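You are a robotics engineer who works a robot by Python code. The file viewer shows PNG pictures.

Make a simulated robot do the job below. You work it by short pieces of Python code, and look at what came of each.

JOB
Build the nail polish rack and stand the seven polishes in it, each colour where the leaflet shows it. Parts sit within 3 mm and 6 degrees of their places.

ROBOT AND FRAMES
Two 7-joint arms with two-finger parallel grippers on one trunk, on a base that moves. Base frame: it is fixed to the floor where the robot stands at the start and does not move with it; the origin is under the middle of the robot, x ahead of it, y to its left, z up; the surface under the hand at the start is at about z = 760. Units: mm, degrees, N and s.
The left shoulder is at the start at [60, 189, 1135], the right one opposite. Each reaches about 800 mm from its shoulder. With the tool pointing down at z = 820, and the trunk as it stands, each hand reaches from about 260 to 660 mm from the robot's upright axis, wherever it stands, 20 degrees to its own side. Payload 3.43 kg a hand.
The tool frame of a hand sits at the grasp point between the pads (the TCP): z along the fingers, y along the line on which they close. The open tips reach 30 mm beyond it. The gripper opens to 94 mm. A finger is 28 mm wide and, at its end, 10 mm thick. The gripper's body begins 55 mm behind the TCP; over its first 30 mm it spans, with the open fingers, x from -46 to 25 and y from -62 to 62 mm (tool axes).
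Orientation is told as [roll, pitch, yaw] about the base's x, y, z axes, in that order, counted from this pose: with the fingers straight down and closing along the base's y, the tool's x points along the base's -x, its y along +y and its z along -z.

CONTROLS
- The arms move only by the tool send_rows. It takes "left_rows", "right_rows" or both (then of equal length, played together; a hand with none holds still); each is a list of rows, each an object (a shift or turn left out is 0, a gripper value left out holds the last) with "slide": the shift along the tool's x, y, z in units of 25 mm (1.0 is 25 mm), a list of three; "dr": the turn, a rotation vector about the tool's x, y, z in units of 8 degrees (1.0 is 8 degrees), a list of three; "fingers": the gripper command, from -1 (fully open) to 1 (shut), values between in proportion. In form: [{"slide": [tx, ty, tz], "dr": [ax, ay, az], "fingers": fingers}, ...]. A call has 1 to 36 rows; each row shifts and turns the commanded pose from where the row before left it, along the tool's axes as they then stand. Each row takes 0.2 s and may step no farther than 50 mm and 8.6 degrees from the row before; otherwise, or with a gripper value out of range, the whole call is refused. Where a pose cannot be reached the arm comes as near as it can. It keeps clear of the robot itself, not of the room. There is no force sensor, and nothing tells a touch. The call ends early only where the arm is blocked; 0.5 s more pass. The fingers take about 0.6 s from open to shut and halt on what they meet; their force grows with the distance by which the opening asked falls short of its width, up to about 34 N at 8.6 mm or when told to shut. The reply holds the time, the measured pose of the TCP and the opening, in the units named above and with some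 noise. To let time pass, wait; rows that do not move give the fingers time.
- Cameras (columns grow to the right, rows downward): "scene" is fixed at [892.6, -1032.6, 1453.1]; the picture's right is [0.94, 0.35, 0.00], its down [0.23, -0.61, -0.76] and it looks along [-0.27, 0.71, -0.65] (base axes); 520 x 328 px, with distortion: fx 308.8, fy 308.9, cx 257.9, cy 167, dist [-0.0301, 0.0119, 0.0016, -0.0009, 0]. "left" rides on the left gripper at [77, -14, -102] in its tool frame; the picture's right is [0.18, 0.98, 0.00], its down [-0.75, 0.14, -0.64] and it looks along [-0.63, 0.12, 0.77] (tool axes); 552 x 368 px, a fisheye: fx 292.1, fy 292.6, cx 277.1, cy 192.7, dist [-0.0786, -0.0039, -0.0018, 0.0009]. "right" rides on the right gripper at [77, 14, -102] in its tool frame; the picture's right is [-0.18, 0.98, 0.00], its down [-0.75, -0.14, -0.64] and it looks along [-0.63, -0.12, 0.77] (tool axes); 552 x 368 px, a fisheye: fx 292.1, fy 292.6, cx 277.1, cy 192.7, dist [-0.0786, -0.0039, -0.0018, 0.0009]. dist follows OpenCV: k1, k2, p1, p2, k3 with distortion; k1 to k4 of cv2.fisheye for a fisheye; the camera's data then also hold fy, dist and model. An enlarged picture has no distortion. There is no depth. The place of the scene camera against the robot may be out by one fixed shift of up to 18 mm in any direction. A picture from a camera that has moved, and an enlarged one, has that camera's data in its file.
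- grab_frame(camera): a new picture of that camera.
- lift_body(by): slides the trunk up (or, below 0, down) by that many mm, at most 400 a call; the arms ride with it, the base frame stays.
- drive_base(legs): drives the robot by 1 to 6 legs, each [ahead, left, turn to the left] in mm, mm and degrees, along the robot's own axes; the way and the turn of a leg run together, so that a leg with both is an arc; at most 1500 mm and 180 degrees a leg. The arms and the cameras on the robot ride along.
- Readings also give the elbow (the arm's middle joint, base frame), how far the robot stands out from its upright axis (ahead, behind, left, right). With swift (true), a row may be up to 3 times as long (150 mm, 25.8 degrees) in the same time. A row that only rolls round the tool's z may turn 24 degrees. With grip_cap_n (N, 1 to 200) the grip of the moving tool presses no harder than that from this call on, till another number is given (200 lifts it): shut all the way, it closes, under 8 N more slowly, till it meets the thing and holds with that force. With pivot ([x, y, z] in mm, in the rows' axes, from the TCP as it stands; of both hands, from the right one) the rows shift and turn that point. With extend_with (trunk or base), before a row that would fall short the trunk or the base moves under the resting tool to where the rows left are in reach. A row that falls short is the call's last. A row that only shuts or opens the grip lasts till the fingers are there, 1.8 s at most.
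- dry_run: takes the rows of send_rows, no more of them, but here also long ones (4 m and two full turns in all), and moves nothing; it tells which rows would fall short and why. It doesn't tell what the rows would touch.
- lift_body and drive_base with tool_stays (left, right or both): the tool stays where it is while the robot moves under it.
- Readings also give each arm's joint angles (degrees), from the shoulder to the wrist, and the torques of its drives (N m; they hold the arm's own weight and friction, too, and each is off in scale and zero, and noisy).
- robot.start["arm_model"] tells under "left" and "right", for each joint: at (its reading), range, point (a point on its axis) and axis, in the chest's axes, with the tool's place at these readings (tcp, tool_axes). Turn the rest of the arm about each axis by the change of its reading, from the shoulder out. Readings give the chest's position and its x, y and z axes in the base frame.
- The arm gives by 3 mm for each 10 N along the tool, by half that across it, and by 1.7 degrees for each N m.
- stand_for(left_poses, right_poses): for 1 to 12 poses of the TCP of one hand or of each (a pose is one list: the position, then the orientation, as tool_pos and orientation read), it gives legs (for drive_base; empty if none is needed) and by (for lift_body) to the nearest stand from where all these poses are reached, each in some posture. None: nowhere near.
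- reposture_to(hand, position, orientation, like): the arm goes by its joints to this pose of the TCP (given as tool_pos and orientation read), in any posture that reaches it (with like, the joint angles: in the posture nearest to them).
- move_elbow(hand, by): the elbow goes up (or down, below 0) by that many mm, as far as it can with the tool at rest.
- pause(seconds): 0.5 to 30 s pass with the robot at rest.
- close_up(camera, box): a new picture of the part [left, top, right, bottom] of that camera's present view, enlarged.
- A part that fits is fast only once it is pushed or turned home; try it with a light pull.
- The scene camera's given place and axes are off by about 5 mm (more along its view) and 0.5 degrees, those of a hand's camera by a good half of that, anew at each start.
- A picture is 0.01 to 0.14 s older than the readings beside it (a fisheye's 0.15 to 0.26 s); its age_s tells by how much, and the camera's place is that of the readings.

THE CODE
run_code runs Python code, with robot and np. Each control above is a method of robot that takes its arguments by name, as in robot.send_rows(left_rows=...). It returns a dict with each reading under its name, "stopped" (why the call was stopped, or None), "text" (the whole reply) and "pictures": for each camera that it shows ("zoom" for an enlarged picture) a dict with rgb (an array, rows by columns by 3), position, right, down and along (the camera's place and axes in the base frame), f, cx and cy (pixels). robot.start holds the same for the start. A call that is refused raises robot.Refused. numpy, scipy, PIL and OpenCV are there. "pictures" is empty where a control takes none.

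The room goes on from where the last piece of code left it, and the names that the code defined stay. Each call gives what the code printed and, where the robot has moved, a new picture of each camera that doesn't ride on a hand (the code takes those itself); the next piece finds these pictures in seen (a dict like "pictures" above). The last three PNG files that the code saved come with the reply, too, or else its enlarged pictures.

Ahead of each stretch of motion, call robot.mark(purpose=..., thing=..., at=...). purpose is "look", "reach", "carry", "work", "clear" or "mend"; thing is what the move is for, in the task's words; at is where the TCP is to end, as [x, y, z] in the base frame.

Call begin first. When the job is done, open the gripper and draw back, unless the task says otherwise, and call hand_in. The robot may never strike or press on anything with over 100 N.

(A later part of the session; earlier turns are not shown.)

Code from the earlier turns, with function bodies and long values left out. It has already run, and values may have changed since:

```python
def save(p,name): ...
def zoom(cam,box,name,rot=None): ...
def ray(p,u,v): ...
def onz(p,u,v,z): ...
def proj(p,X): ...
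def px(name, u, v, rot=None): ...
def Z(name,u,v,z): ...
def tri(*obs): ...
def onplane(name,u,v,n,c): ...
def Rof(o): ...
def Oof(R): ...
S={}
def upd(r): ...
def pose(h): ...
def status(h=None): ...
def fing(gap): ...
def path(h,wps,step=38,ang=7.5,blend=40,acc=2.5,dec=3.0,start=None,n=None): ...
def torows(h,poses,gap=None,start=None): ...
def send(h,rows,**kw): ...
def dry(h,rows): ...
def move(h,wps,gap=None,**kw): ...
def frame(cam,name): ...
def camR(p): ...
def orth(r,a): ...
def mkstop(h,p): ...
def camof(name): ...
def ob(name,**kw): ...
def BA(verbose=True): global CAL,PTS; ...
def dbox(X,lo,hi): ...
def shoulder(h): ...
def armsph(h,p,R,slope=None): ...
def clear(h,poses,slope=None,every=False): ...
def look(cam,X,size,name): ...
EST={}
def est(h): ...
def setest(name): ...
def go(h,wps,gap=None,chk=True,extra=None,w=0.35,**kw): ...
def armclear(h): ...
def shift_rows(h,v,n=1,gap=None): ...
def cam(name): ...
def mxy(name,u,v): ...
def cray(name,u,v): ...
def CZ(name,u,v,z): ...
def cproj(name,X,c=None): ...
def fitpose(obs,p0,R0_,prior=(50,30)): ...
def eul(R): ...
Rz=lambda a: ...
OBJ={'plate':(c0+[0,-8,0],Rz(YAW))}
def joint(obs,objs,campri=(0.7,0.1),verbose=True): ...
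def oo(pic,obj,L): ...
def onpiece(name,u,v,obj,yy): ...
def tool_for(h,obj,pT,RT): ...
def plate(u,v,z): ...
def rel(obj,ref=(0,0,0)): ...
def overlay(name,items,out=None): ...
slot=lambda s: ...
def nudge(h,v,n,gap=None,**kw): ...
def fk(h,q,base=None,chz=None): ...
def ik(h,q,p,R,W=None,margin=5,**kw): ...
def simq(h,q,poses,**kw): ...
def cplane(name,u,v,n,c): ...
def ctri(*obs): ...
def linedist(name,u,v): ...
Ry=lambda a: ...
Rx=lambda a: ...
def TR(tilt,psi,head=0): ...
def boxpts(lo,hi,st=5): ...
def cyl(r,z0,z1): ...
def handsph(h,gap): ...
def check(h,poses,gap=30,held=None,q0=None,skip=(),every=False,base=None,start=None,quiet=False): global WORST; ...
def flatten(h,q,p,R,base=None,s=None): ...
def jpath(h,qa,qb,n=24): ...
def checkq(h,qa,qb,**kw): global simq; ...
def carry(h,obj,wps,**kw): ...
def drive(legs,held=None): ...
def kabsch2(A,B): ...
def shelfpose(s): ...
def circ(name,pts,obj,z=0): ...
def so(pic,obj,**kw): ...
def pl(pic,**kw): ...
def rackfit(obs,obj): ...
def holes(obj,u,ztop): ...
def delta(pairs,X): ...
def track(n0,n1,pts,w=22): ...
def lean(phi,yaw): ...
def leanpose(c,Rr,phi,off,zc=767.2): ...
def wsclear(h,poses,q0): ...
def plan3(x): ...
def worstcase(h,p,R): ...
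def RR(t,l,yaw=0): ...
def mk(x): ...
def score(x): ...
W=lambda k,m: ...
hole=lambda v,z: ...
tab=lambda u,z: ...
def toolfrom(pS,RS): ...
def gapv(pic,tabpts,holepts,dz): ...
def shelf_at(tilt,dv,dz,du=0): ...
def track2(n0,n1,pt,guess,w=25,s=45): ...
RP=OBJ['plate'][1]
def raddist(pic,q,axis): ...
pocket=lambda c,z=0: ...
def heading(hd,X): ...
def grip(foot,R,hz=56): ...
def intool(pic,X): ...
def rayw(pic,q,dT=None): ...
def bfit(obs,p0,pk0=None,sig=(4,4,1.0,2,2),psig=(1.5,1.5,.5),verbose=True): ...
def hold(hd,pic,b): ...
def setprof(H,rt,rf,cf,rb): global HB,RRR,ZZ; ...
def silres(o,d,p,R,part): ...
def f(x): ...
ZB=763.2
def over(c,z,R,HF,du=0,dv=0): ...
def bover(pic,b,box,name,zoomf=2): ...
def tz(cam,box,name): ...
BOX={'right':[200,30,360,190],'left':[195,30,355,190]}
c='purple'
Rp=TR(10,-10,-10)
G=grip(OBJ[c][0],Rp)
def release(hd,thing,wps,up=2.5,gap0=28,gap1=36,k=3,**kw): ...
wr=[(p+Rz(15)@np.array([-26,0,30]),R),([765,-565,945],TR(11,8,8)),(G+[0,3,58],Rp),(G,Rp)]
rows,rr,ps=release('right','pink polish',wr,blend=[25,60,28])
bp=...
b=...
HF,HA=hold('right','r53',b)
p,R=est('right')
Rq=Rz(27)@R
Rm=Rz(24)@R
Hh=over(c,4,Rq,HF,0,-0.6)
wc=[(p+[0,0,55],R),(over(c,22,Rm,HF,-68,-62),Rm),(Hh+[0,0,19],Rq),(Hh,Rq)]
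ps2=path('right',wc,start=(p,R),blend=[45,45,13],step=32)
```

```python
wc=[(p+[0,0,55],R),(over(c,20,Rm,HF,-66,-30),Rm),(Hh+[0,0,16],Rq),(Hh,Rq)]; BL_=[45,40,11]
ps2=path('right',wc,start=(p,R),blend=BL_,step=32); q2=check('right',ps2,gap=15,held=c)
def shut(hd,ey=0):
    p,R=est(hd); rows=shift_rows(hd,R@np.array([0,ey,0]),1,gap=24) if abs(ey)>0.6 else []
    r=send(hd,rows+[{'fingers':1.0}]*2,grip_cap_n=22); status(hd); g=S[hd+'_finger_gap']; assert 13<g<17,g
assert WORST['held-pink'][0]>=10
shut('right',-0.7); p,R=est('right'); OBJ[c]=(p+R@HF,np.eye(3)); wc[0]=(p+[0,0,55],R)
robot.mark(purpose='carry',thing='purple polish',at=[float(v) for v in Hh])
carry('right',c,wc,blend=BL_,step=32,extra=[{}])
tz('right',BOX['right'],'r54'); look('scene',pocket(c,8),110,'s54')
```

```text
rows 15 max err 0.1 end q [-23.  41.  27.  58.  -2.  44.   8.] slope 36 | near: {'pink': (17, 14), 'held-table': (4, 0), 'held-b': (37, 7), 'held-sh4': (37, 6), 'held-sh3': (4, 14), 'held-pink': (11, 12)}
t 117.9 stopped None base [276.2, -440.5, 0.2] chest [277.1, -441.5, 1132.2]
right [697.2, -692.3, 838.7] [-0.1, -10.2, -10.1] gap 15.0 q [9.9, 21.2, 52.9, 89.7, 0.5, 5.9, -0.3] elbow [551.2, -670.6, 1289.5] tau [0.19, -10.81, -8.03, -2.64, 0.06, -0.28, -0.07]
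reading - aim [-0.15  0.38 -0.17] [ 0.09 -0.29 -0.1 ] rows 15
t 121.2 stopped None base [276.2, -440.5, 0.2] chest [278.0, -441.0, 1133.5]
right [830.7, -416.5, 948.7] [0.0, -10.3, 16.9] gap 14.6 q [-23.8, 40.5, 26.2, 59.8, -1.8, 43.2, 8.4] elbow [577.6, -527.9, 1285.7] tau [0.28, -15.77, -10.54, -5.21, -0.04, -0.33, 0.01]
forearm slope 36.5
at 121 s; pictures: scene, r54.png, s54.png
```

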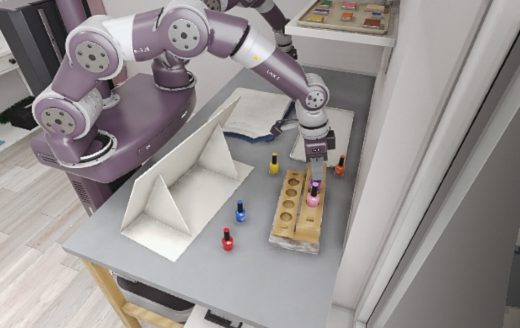

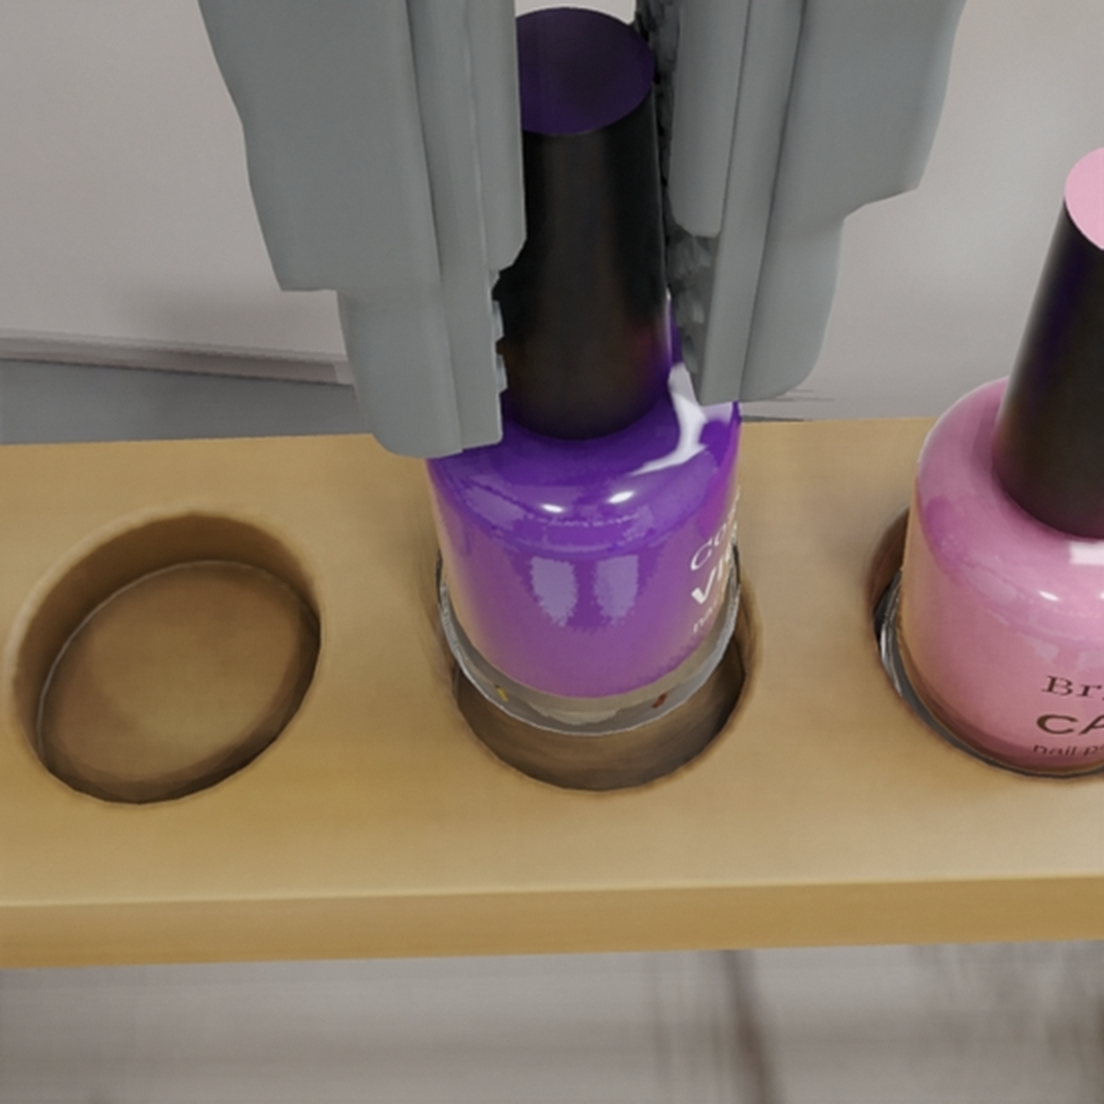

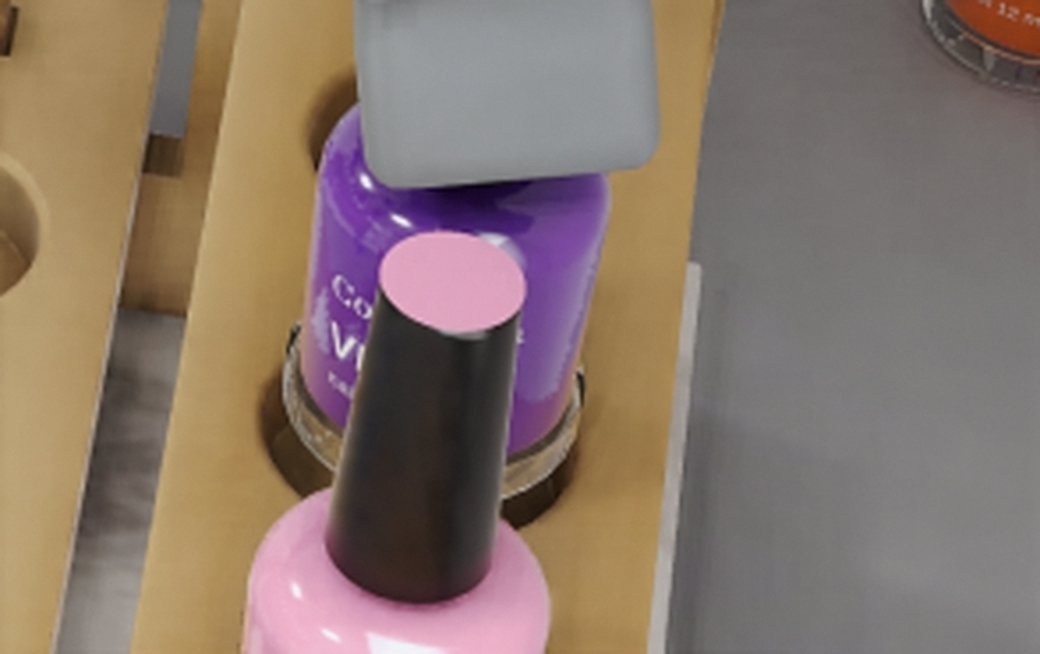

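```python
b=bfit({'r54':dict(foot=[(438,595),(741,590),(590,734),(490,700),(690,700),(457,660),(728,640)],body=[(427,465),(742,420)],top=[(655,62),(570,8),(565,135)],lip=[(749,655),(735,712),(680,768),(595,790),(510,770),(462,718),(453,680)],rim=[(762,650)]),
 's54':dict(foot=[(281,390),(584,400),(300,440),(560,462),(510,497),(333,472)],body=[(318,180),(610,205)],lip=[(268,440),(298,493),(530,522),(570,478)],rim=[(255,415)])},pocket(c,4),pocket(c),sig=(4,4,1,.7,.7))
bover('r54',b,(400,500,800,820),'o1'); bover('s54',b,(220,300,640,560),'o2'); print(hold('right','r54',b),HF)
```

```text
res [('r54', 'foot', np.float64(-0.37)), ('r54', 'foot', np.float64(-0.77)), ('r54', 'lip', np.float64(0.43)), ('r54', 'lip', np.float64(0.51)), ('r54', 'lip', np.float64(0.42)), ('r54', 'lip', np.float64(0.73)), ('r54', 'lip', np.float64(-0.47)), ('s54', 'foot', np.float64(0.49)), ('s54', 'lip', np.float64(-0.92)), ('s54', 'lip', np.float64(-1.02)), ('s54', 'lip', np.float64(0.6)), ('s54', 'rim', np.float64(-0.55))] rms 0.41
foot [ 834.47 -415.76  872.5 ] tilt about x,y [-0.1   0.33] cam {'right': array([ 0.59, -0.19, -0.44])}
pocket [ 833.3  -416.2   867.16] | foot - pocket (u,v,z) [1.21 0.28 5.33] sd [0.22 0.2  0.38]
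(array([10.8,  0.1, 75. ]), array([-0.2, -0. , -1. ])) [10.6 -0.3 76.7]
at 121 s; pictures: o1.png, o2.png
```

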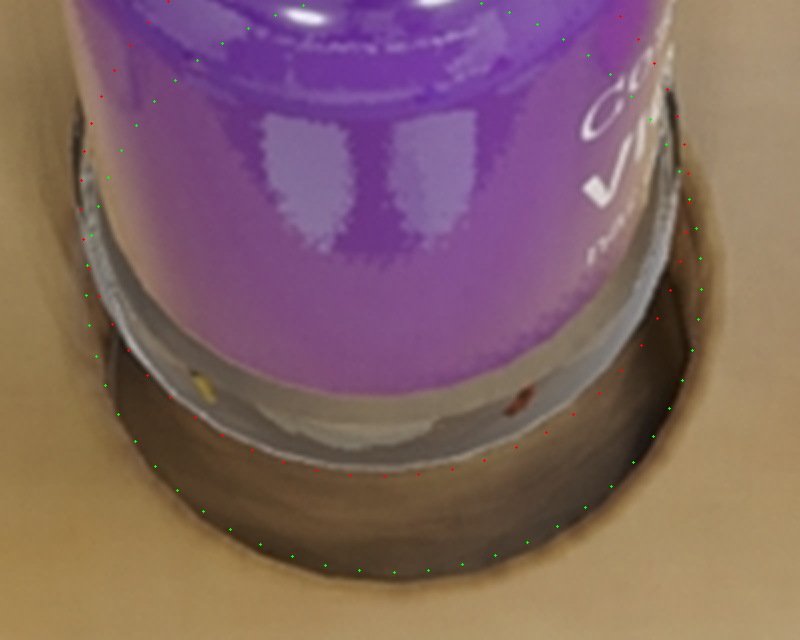

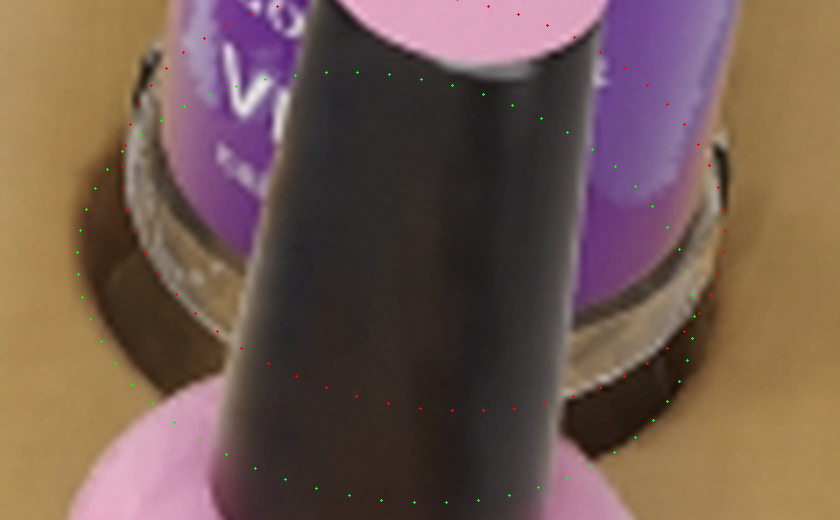

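```python
def insert(hd,c,du,dv,gapz,ref,pts,name,depth=10.3):
    p0=est(hd)[0]; robot.mark(purpose='carry',thing=c+' polish',at=[float(v) for v in p0+RP@np.array([du,dv,-gapz-depth])])
    d1=max(.3,gapz-2.0); rows=shift_rows(hd,RP@np.array([du,dv,-d1]),1)+shift_rows(hd,[0,0,-(gapz-d1)-5],2)
    t0=S[hd+'_joint torques'][1]; r=send(hd,rows); status(hd); tz(hd,BOX[hd],name+'a'); tr=track(ref,name+'a',pts); dt=S[hd+'_joint torques'][1]-t0
    print('in hand',tr,'tau2 change',round(dt,1),'z reading - aim',round(pose(hd)[0][2]-est(hd)[0][2],1))
    if max(abs(x) for t in tr for x in t[:2])>5 or dt>2.2: print('HELD UP'); look('scene',pocket(c,8),110,name+'s'); return False
    t0=S[hd+'_joint torques'][1]; r=send(hd,shift_rows(hd,[0,0,-(depth-5)],2)); status(hd); tz(hd,BOX[hd],name+'b'); look('scene',pocket(c,8),110,name+'s')
    print('in hand',track(ref,name+'b',pts),'tau2 change',round(S[hd+'_joint torques'][1]-t0,1),'z reading - aim',round(pose(hd)[0][2]-est(hd)[0][2],1)); return True
insert('right',c,-1.0,-.35,5.3,'r54',[(585,500),(580,120)],'r55')
```

```text
t 122.3 stopped None base [276.2, -440.5, 0.2] chest [278.0, -440.9, 1133.5]
right [830.5, -417.8, 937.3] [0.0, -10.2, 16.8] gap 14.6 q [-23.8, 41.1, 26.9, 60.0, -1.8, 41.8, 8.4] elbow [575.5, -526.2, 1280.0] tau [0.13, -15.2, -10.96, -5.74, -0.1, -0.17, 0.0]
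in hand [(0.1, -0.5, 0.95), (0.4, 0.1, 0.91)] tau2 change 0.6 z reading - aim -1.2
t 122.9 stopped None base [276.2, -440.5, 0.2] chest [277.6, -440.9, 1133.7]
right [830.2, -417.0, 934.5] [0.0, -10.5, 16.6] gap 14.6 q [-23.8, 41.4, 27.0, 59.9, -1.8, 41.2, 8.4] elbow [576.2, -524.7, 1278.2] tau [0.76, -12.7, -8.67, -4.05, -0.04, 0.04, -0.07]
in hand [(0.1, 0.0, 0.97), (0.1, -1.9, 0.9)] tau2 change 2.5 z reading - aim 1.3
at 123 s; pictures: scene, r55a.png, r55b.png, r55s.png
```

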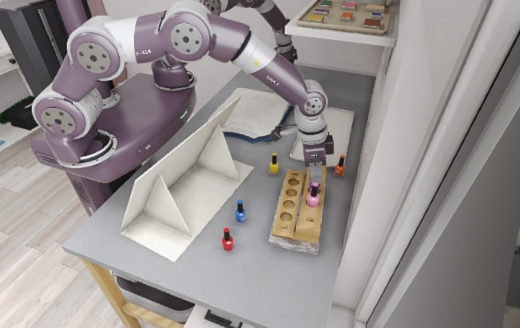

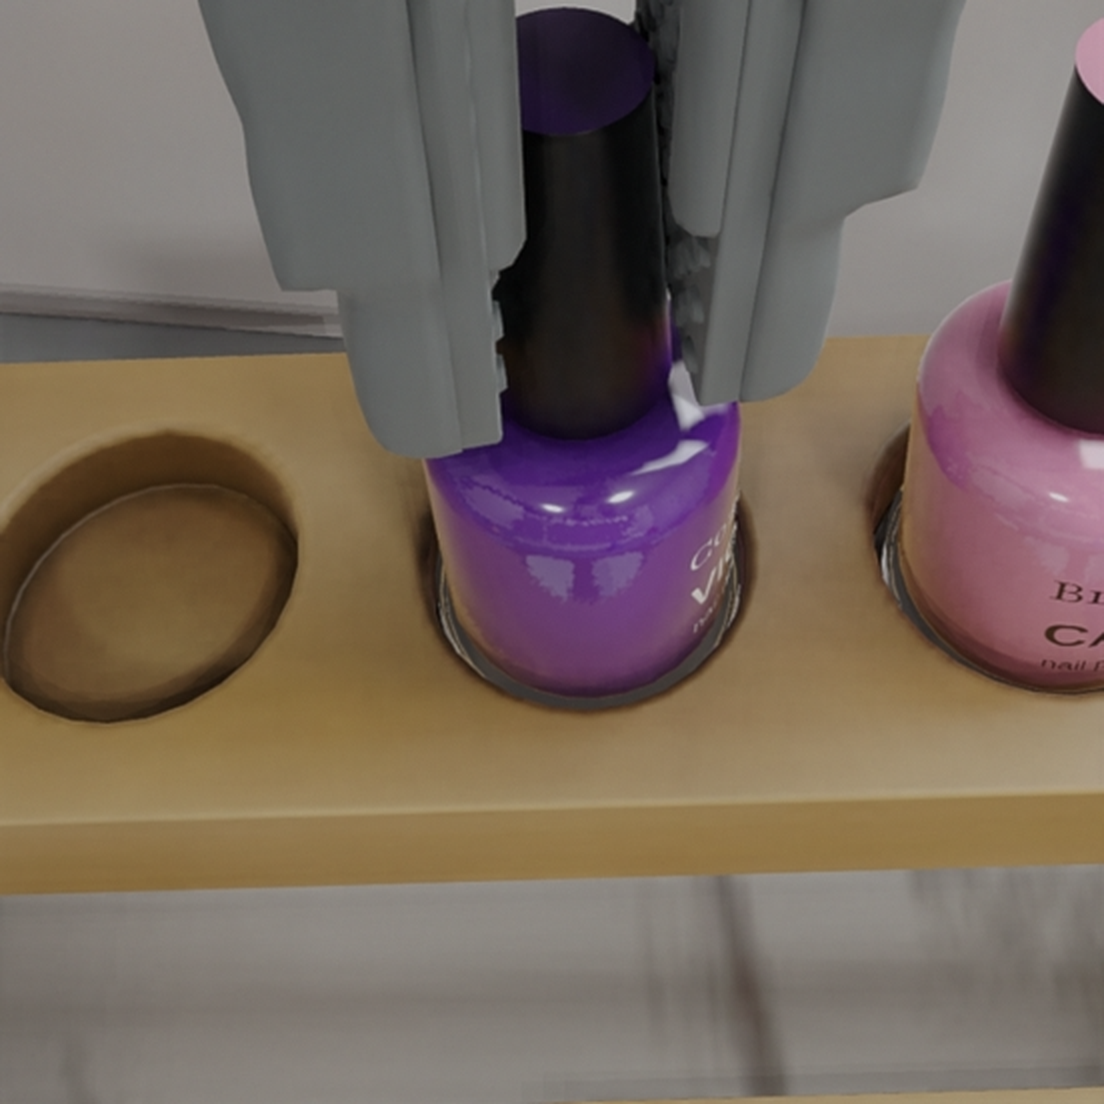

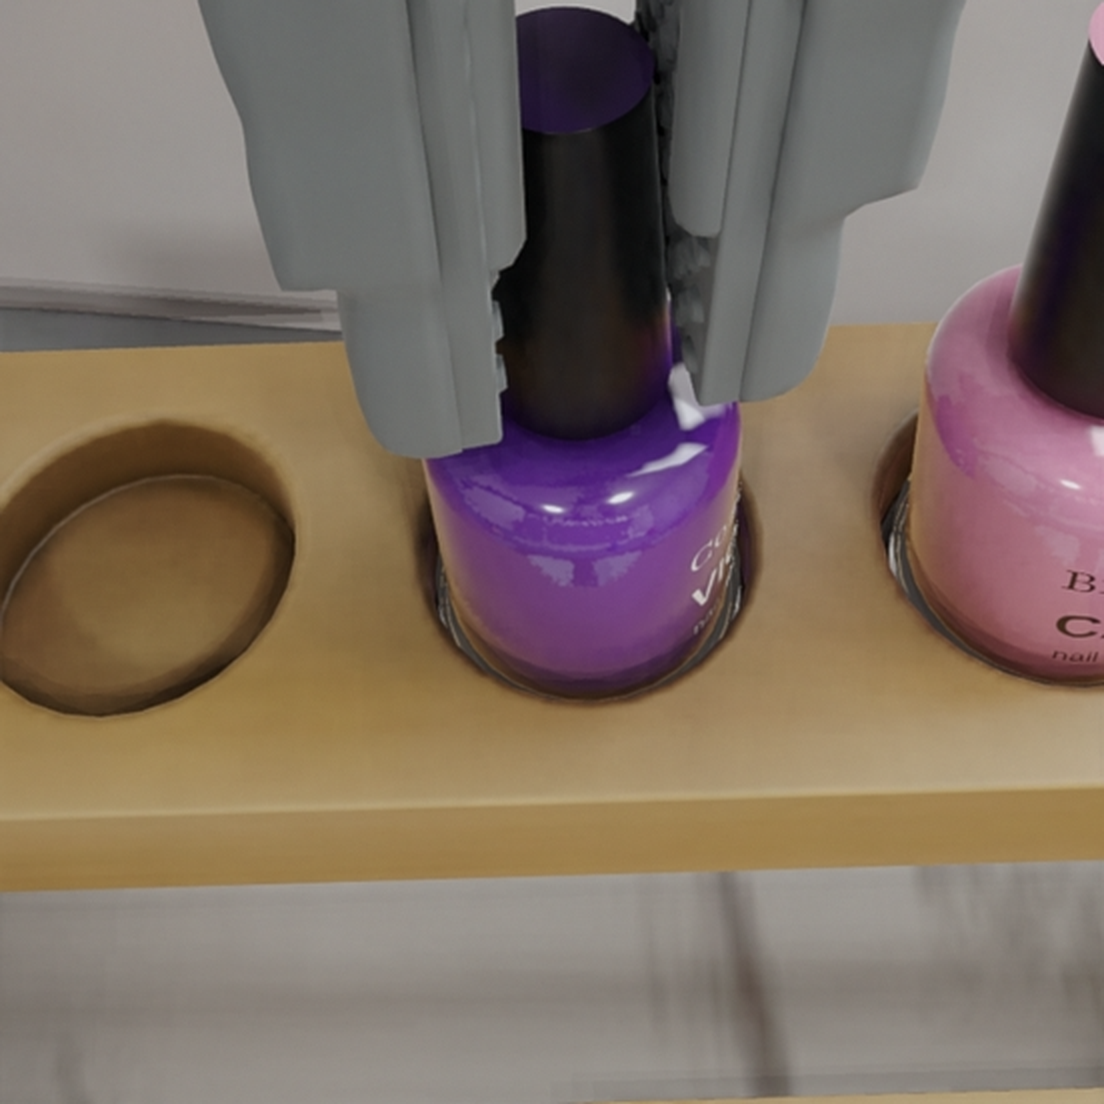

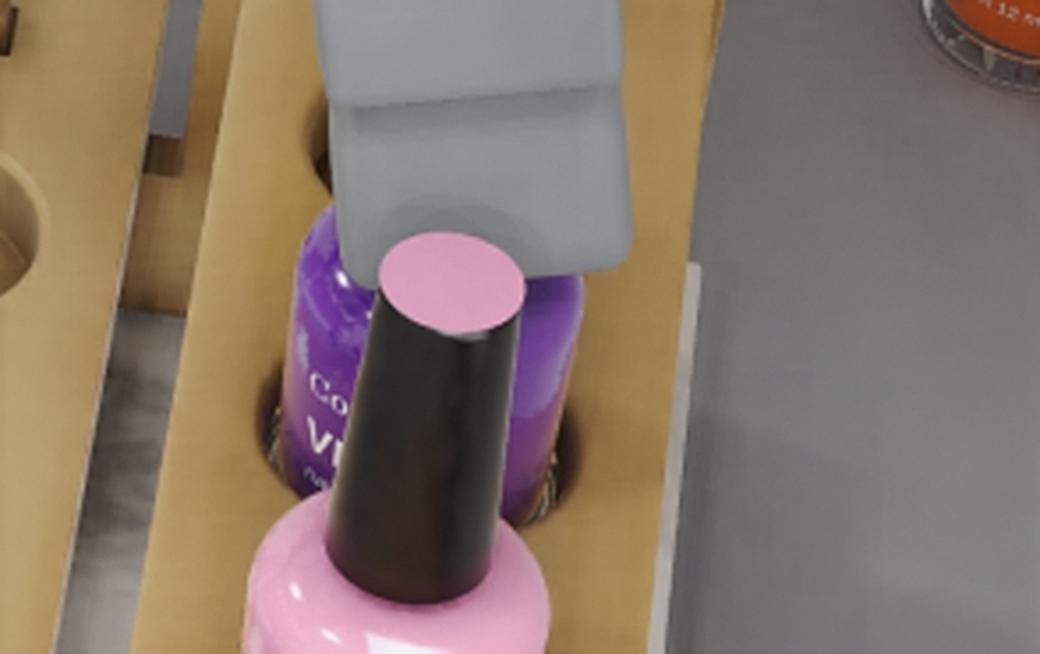

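```python
OBJ['purple']=(pocket('purple',-9),np.eye(3)); OBJ['pink']=(pocket('pink',-9),np.eye(3))
c='blue'; OBJ[c]=(np.array([651.0,-496.5,ZB]),np.eye(3)); hb=heading('right',OBJ[c][0])
p,R=est('right'); p=p+[0,0,2.5]
for tl in (8,):
    Rp=TR(tl,hb,hb); G=grip(OBJ[c][0],Rp)
    wr=[(p+Rz(17)@np.array([-26,0,28]),R),([725,-458,945],TR(9,22,23.5)),(G+Rz(hb)@np.array([10,0,56]),Rp),(G,Rp)]
    ps=path('right',wr,start=(p,R),blend=[25,40,28]); q=check('right',ps,gap=32,every=True)
    HFb=Rp.T@(OBJ[c][0]-G); Rq=Rz(19-hb)@Rp; Hh=over(c,4,Rq,HFb)
    wc=[(G+Rz(hb)@np.array([4,0,60]),Rp),(over(c,20,Rp,HFb,-66,-16),Rp),(Hh+[0,0,16],Rq),(Hh,Rq)]
    ps2=path('right',wc,start=(G,Rp),blend=BL_,step=32); q2=check('right',ps2,gap=15,held=c,q0=q,start=(G,Rp),every=True)
    print(dry('right',torows('right',ps+ps2,start=(p,R))))
```

```text
0 [ 825.1 -418.7  941.1] q [-23.  41.  27.  61.  -2.  41.   8.] err 0.0 slope 39 {'purple': 6, 'pink': 5}
1 [ 809.8 -423.5  955.9] q [-24.  35.  29.  65.  -2.  41.   8.] err 0.0 slope 39 {'purple': 9, 'pink': 9}
2 [ 776.6 -436.6  957.1] q [-24.  27.  33.  74.  -1.  36.   6.] err 0.2 slope 44 {}
3 [ 743.9 -450.4  948.5] q [-23.  21.  38.  81.  -0.  31.   3.] err 0.1 slope 50 {}
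4 [ 713.2 -464.6  934.7] q [-23.  17.  42.  87.   0.  25.   1.] err 0.0 slope 56 {}
5 [ 685.4 -479.   915.6] q [-23.  14.  45.  93.   0.  20.   0.] err 0.0 slope 62 {}
6 [ 661.5 -491.6  891.5] q [-23.  13.  49.  96.   0.  14.  -0.] err 0.0 slope 68 {'blue': 26, 'leaflet': 30}
7 [ 652.4 -495.9  863. ] q [-22.  16.  52.  95.   0.   9.  -1.] err 0.0 slope 73 {'blue': 6}
8 [ 649.4 -497.2  845. ] q [-22.  19.  53.  94.   1.   6.  -1.] err 0.0 slope 76 {'blue': 6}
9 [ 648.4 -497.6  839. ] q [-22.  19.  54.  93.   1.   5.  -1.] err 0.1 slope 77 {'blue': 5}
rows 10 max err 0.2 end q [-22.  19.  54.  93.   1.   5.  -1.] slope 77 | near: {'sh3': (42, 0), 'blue': (5, 9), 'purple': (6, 0), 'pink': (5, 0), 'leaflet': (30, 6)}
0 [ 648.8 -497.4  845.3] q [-22.  18.  54.  94.   1.   6.  -1.] err 0.1 slope 76 {'held-table': 6}
1 [ 650.  -496.9  864.2] q [-22.  16.  52.  96.   1.   8.  -1.] err 0.0 slope 74 {'held-table': 25}
2 [ 657.7 -490.6  893.5] q [-23.  12.  49.  97.   0.  13.   0.] err 0.0 slope 69 {'leaflet': 25}
3 [ 676.1 -474.1  912.7] q [-24.  14.  46.  94.  -1.  19.   2.] err 0.0 slope 63 {}
4 [ 697.4 -454.7  925.5] q [-26.  17.  43.  89.  -1.  24.   4.] err 0.0 slope 58 {}
5 [ 718.8 -435.2  938.1] q [-27.  20.  39.  83.  -1.  29.   5.] err 0.0 slope 53 {}
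6 [ 740.3 -415.7  950.5] q [-28.  24.  36.  78.  -1.  35.   6.] err 0.0 slope 48 {}
7 [ 764.6 -398.   959.7] q [-28.  30.  32.  71.  -1.  40.   7.] err 0.0 slope 42 {'held-sh3': 27}
8 [ 792.5 -383.9  963.3] q [-28.  37.  27.  63.  -1.  45.   9.] err 0.1 slope 37 {'purple': 22, 'held-sh3': 20, 'held-purple': 18}
9 [ 817.  -374.3  963.2] q [-28.  44.  23.  56.  -2.  50.  10.] err 0.1 slope 32 {'purple': 18, 'held-sh3': 20, 'held-purple': 12}
10 [ 824.9 -371.1  952.5] q [-28.  48.  20.  54.  -2.  50.  10.] err 0.0 slope 32 {'purple': 17, 'held-sh3': 9, 'held-purple': 13}
11 [ 824.9 -371.1  947.3] q [-28.  48.  20.  54.  -2.  49.  10.] err 0.0 slope 33 {'purple': 15, 'held-sh3': 4, 'held-purple': 13}
rows 12 max err 0.1 end q [-28.  48.  20.  54.  -2.  49.  10.] slope 33 | near: {'purple': (15, 11), 'leaflet': (25, 2), 'held-table': (6, 0), 'held-a': (40, 11), 'held-sh4': (43, 5), 'held-sh3': (4, 11), 'held-purple': (12, 9)}
every row is in reach
at 123 s; pictures: scene
```

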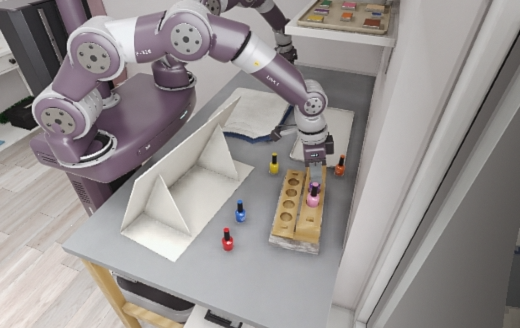

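```python
wr=[(p+Rz(17)@np.array([-26,0,28]),R),([730,-456,942],TR(9,22,23.5)),(G+Rz(hb)@np.array([20,0,48]),Rp),(G,Rp)]
rows,rr,ps=release('right','purple polish',wr,gap0=26,k=2,blend=[25,40,28]); q=check('right',ps,gap=26)
robot.mark(purpose='clear',thing='purple polish',at=[float(v) for v in wr[0][0]]); r=send('right',rows)
robot.mark(purpose='reach',thing='blue polish',at=[float(v) for v in G])
r=send('right',rr+[{}]); EST['right']=ps[-1]; status('right')
look('scene',pocket('purple',25),170,'s56_r'); look('right',OBJ[c][0]+[0,0,42],110,'r56'); look('scene',OBJ[c][0]+[0,0,30],160,'s56')
```

```text
rows 10 max err 0.1 end q [-22.  20.  54.  94.   1.   5.  -1.] slope 77 | near: {'sh3': (41, 0), 'blue': (3, 9), 'purple': (3, 0), 'pink': (8, 0), 'leaflet': (39, 6)}
t 126.4 stopped None base [276.2, -440.5, 0.2] chest [277.5, -441.1, 1133.5]
right [647.8, -497.8, 838.5] [0.2, -8.0, 22.7] gap 35.9 q [-23.0, 19.1, 53.3, 94.4, 2.2, 5.0, -1.8] elbow [535.0, -545.7, 1299.1] tau [0.06, -10.08, -7.87, -2.5, 0.05, -0.17, -0.07]
at 126 s; pictures: scene, s56_r.png, r56.png, s56.png
```

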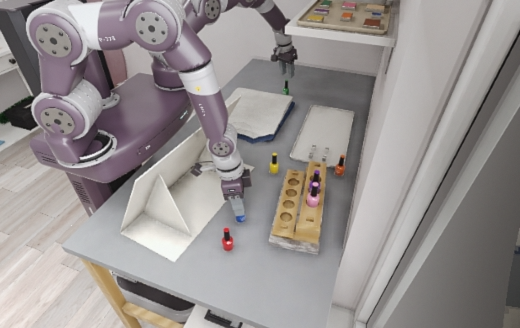

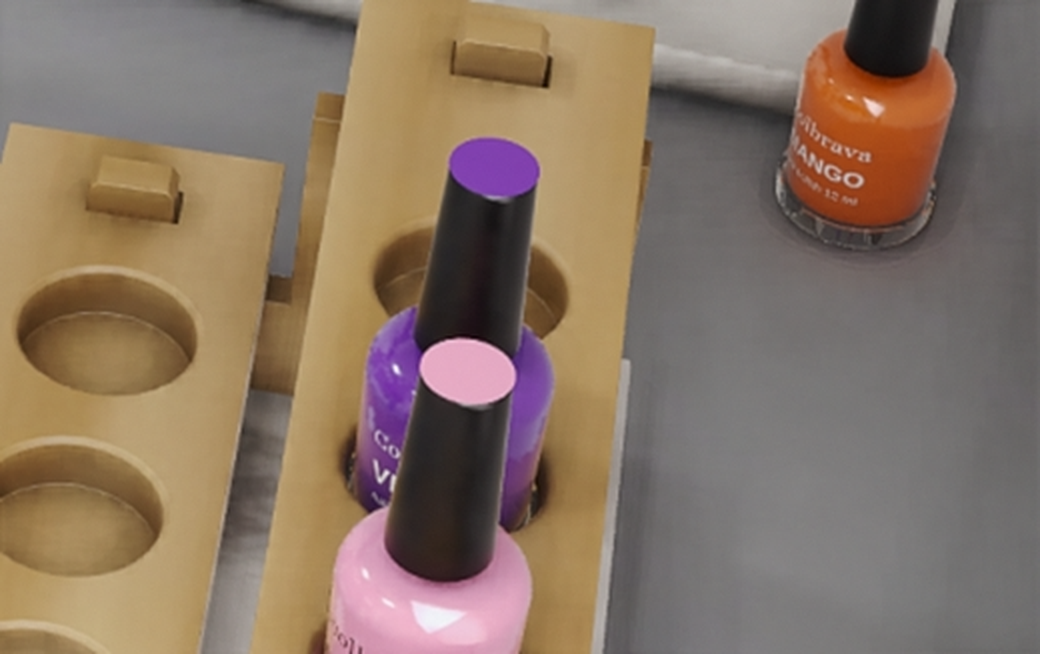

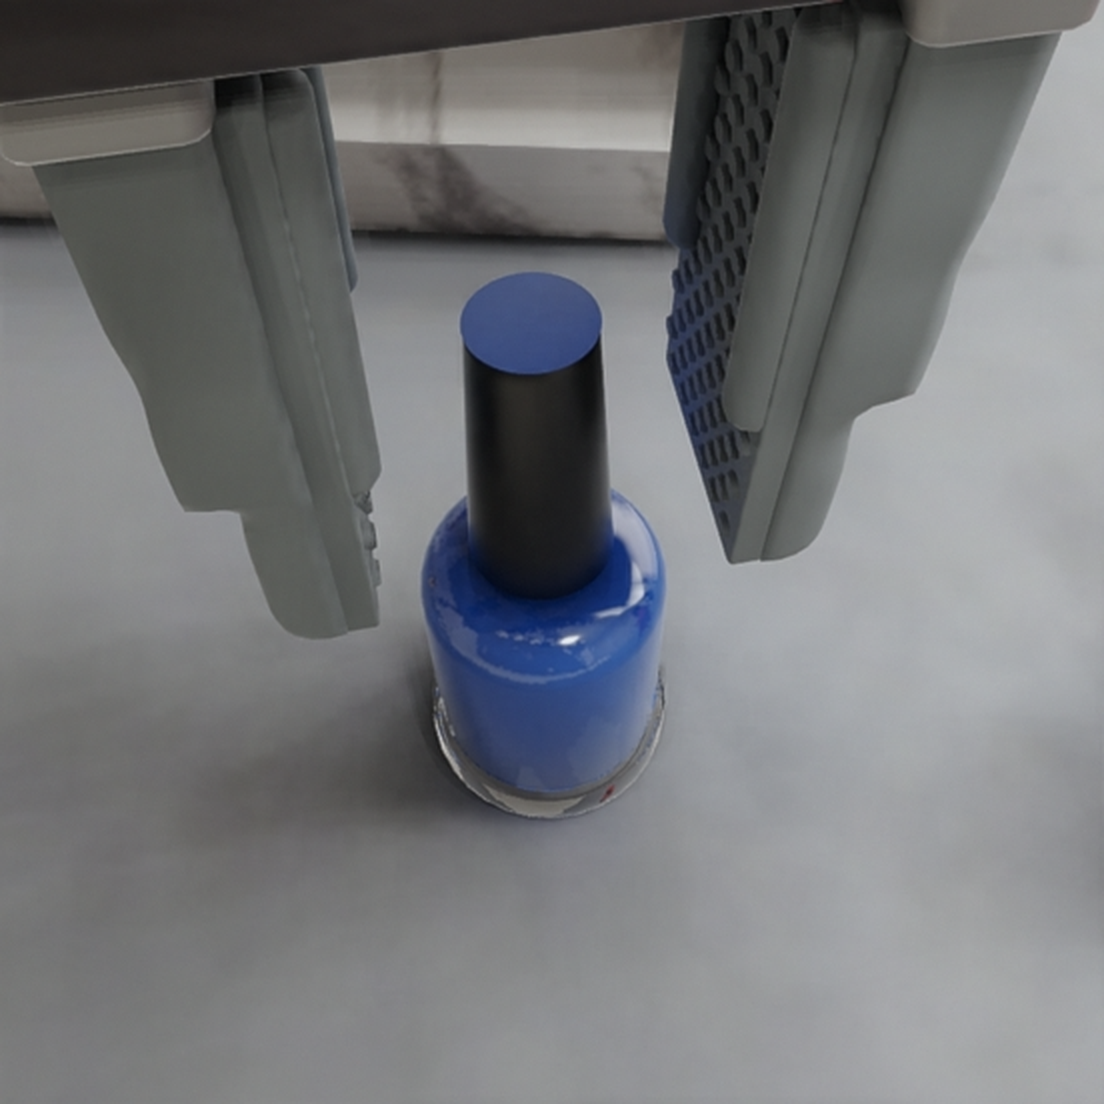

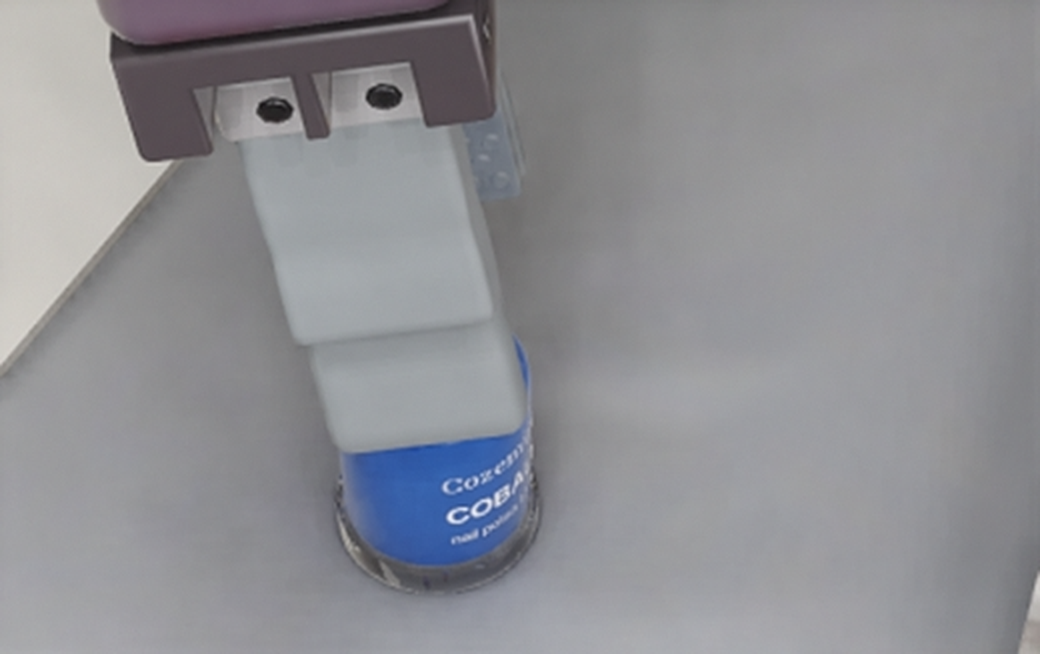

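```python
b=bfit({'r56':dict(foot=[(432,705),(666,705),(548,819),(475,793),(620,793)],body=[(421,590),(666,580)],top=[(460,324),(603,321),(532,271),(530,375)]),'s56':dict(foot=[(333,505),(543,510),(440,595),(368,572),(515,566)])},OBJ[c][0],sig=(4,4,.3,.05,.05))
HF,HA=hold('right','r56',b); print(HF,HA,'grip point',HF+56*HA); ey=(HF+56*HA)[1]
HF[1]=0; HF[2]-=0.7
shut('right',0); p,R=est('right'); OBJ[c]=(p+R@HF,np.eye(3)); Rq=Rz(19-hb)@R; Hh=over(c,3.5,Rq,HF,-0.8,-0.5)
wc=[(p+Rz(hb)@np.array([8,0,45]),R),(over(c,20,R,HF,-66,-16),R),(Hh+[0,0,16],Rq),(Hh,Rq)]
ps2=path('right',wc,start=(p,R),blend=BL_,step=32); q2=check('right',ps2,gap=15,held=c); assert WORST['held-purple'][0]>=10 and WORST['leaflet'][0]>=22
robot.mark(purpose='carry',thing='blue polish',at=[float(v) for v in Hh])
carry('right',c,wc,blend=BL_,step=32,extra=[{}])
tz('right',BOX['right'],'r57'); look('scene',pocket(c,8),110,'s57')
```

```text
res [('s56', 'foot', np.float64(0.43))] rms 0.18
foot [ 652.1  -498.11  763.06] tilt about x,y [-0.    0.01] cam {'right': array([ 2.09, -1.75, -0.23])}
[ 8.  -0.4 75.2] [-0.1  0.  -1. ] grip point [ 0.2 -0.2 19.8]
t 127.9 stopped None base [276.2, -440.5, 0.2] chest [276.1, -440.0, 1132.8]
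right [647.8, -498.0, 839.8] [-0.1, -8.1, 22.8] gap 14.6 q [-23.1, 19.1, 53.2, 94.7, -0.9, 4.9, 1.3] elbow [532.9, -549.2, 1299.0] tau [0.15, -8.72, -7.57, -2.34, 0.03, -0.09, -0.05]
rows 12 max err 0.1 end q [-28.  48.  22.  54.  -2.  49.  10.] slope 33 | near: {'purple': (14, 11), 'leaflet': (34, 2), 'held-table': (7, 0), 'held-a': (40, 10), 'held-sh4': (36, 4), 'held-sh3': (4, 11), 'held-purple': (12, 9)}
reading - aim [-0.12  0.14  0.52] [-0.16  0.16 -0.21] rows 12
t 130.6 stopped None base [276.2, -440.5, 0.2] chest [277.9, -440.8, 1133.7]
right [824.4, -371.5, 946.4] [-0.1, -7.8, 18.8] gap 14.6 q [-28.4, 46.9, 21.6, 54.1, -1.7, 49.6, 10.7] elbow [580.3, -499.9, 1270.1] tau [0.11, -16.02, -10.68, -5.5, -0.04, -0.27, -0.05]
forearm slope 32.6
at 131 s; pictures: scene, r57.png, s57.png
```

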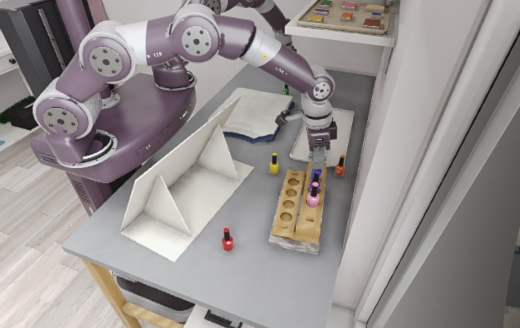

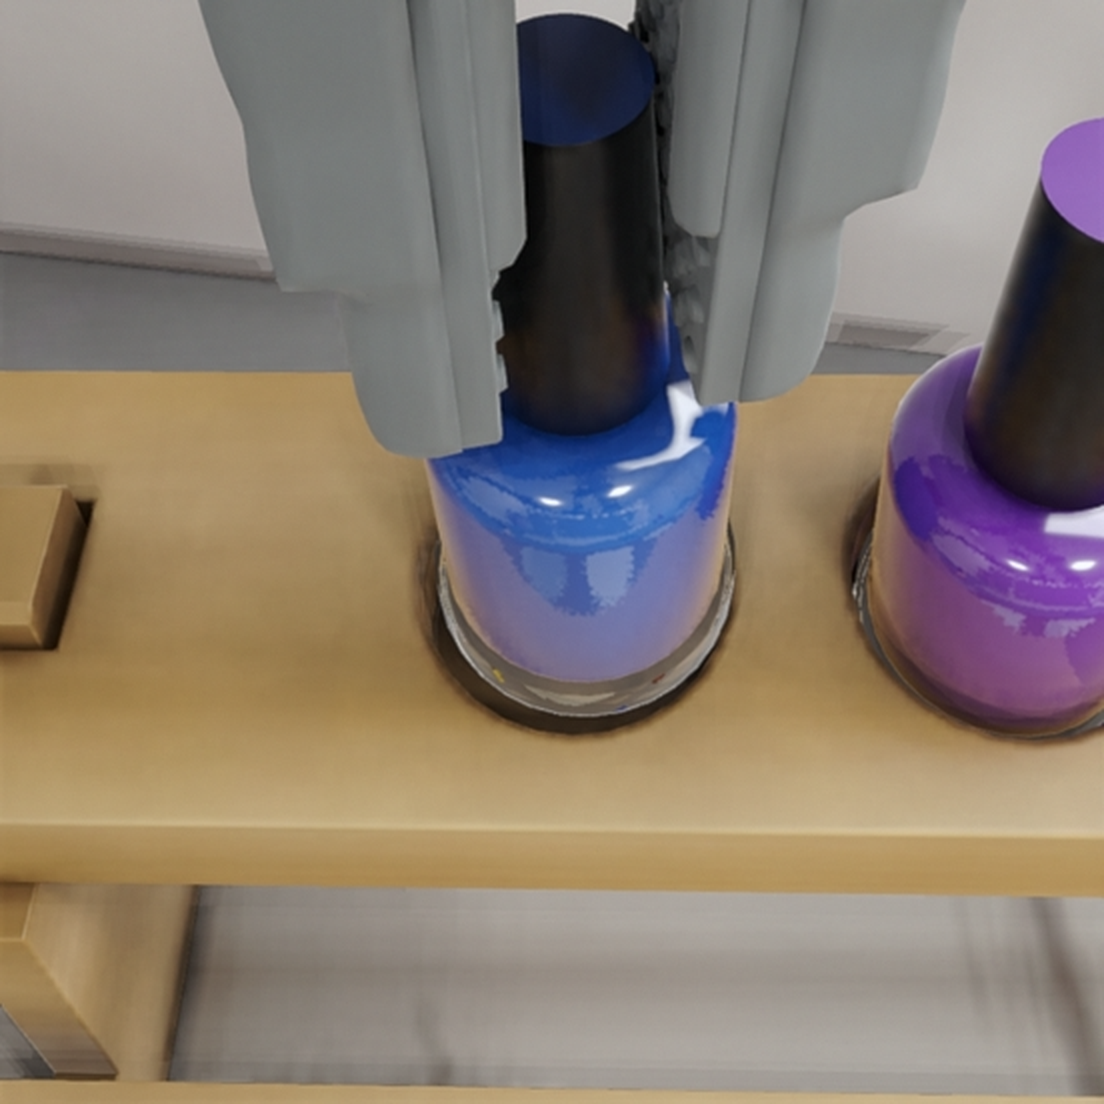

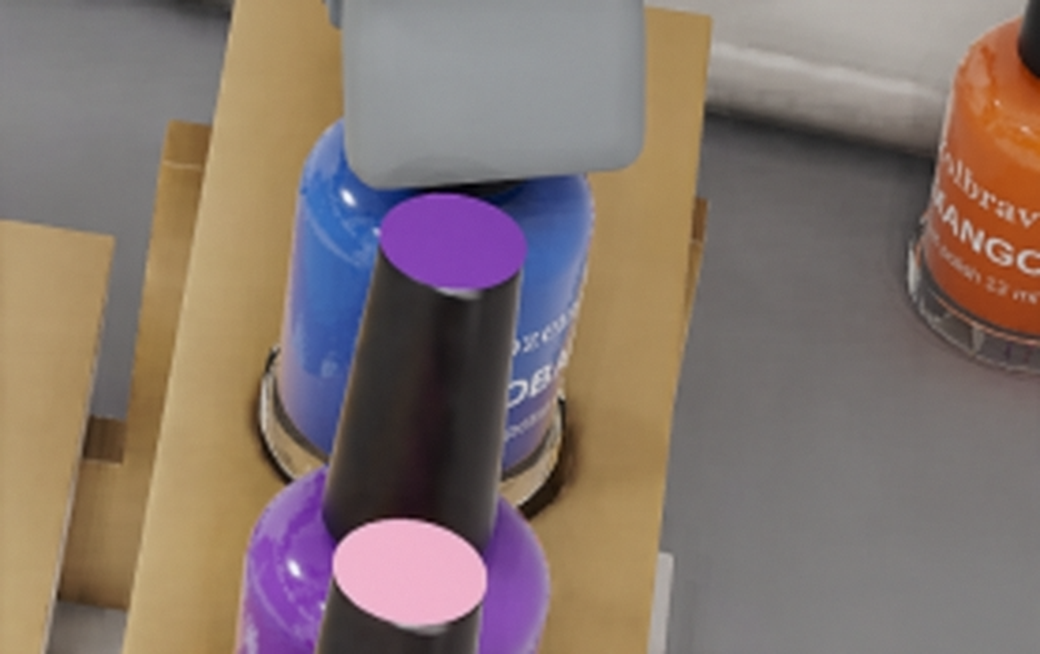

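```python
b=bfit({'r57':dict(foot=[(437,580),(735,575),(585,717),(490,685),(680,685),(453,640),(721,630)],body=[(428,470),(737,425)],top=[(655,72),(570,14),(568,145)],lip=[(431,610),(445,665),(500,713),(580,733),(650,714),(700,668)],rim=[(417,590)]),
 's57':dict(foot=[(259,408),(565,425),(275,455),(292,478),(545,484),(518,504)],body=[(300,185),(595,210)],lip=[(256,425),(285,480),(532,517),(563,480)],rim=[(580,450)])},pocket(c,3),pocket(c),sig=(4,4,1,.7,.7))
bover('r57',b,(390,480,790,780),'o1'); bover('s57',b,(220,300,640,560),'o2'); print(hold('right','r57',b),HF)
```

```text
res [('r57', 'lip', np.float64(-0.39)), ('s57', 'foot', np.float64(0.53)), ('s57', 'body', np.float64(0.37)), ('s57', 'lip', np.float64(-0.56))] rms 0.21
foot [ 827.43 -371.33  869.31] tilt about x,y [-0.32  0.95] cam {'right': array([ 0.42, -0.92,  0.08])}
pocket [ 827.8  -370.22  867.31] | foot - pocket (u,v,z) [-0.52 -1.05  2.  ] sd [0.13 0.19 0.3 ]
(array([ 8. ,  0.1, 77. ]), array([-0.2, -0. , -1. ])) [ 8.   0.  74.5]
at 131 s; pictures: o1.png, o2.png
```

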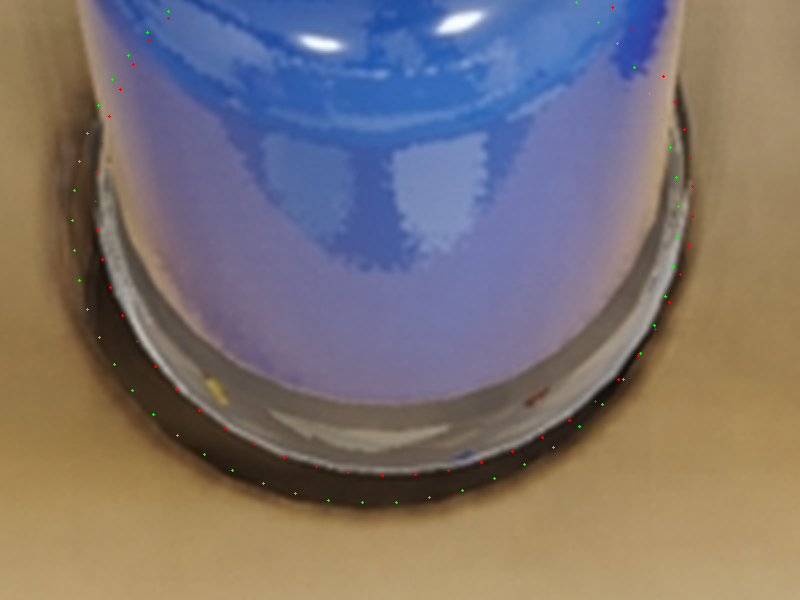

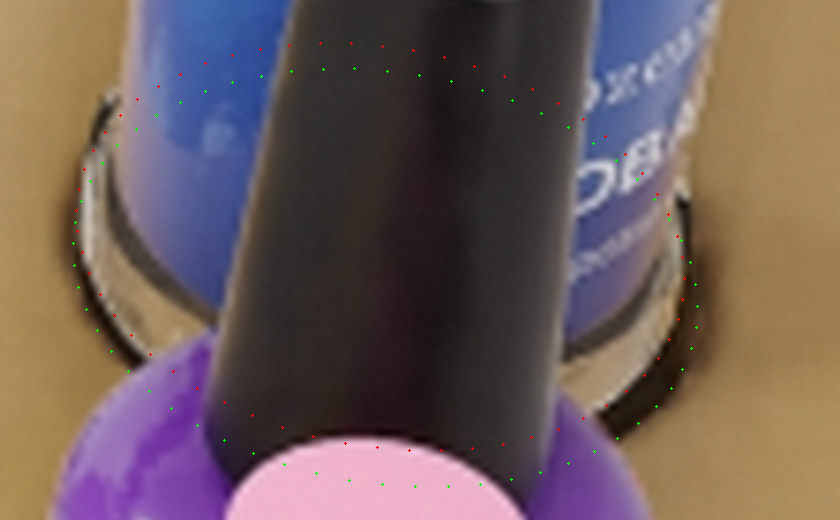

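```python
insert('right',c,0.5,0.9,2.0,'r57',[(585,497),(580,130)],'r58',depth=10.5)
```

```text
t 131.6 stopped None base [276.2, -440.5, 0.2] chest [277.9, -440.8, 1133.7]
right [824.7, -371.7, 939.8] [-0.1, -7.9, 18.8] gap 14.6 q [-28.4, 47.6, 21.9, 53.9, -1.7, 48.7, 10.7] elbow [579.2, -498.5, 1264.0] tau [-0.18, -16.46, -10.91, -5.49, -0.09, -0.15, 0.01]
in hand [(0.0, -0.3, 0.97), (0.1, 0.1, 0.9)] tau2 change -0.4 z reading - aim 0.7
t 132.3 stopped None base [276.2, -440.5, 0.2] chest [276.9, -439.6, 1132.2]
right [826.3, -371.1, 936.8] [-0.1, -7.9, 18.8] gap 14.6 q [-28.4, 48.2, 21.8, 53.5, -1.8, 48.6, 10.8] elbow [582.4, -497.2, 1264.5] tau [-0.2, -13.23, -8.97, -4.59, 0.13, -0.21, -0.05]
in hand [(0.1, -0.6, 0.95), (0.6, 0.2, 0.88)] tau2 change 3.2 z reading - aim 3.2
at 132 s; pictures: scene, r58a.png, r58b.png, r58s.png
```

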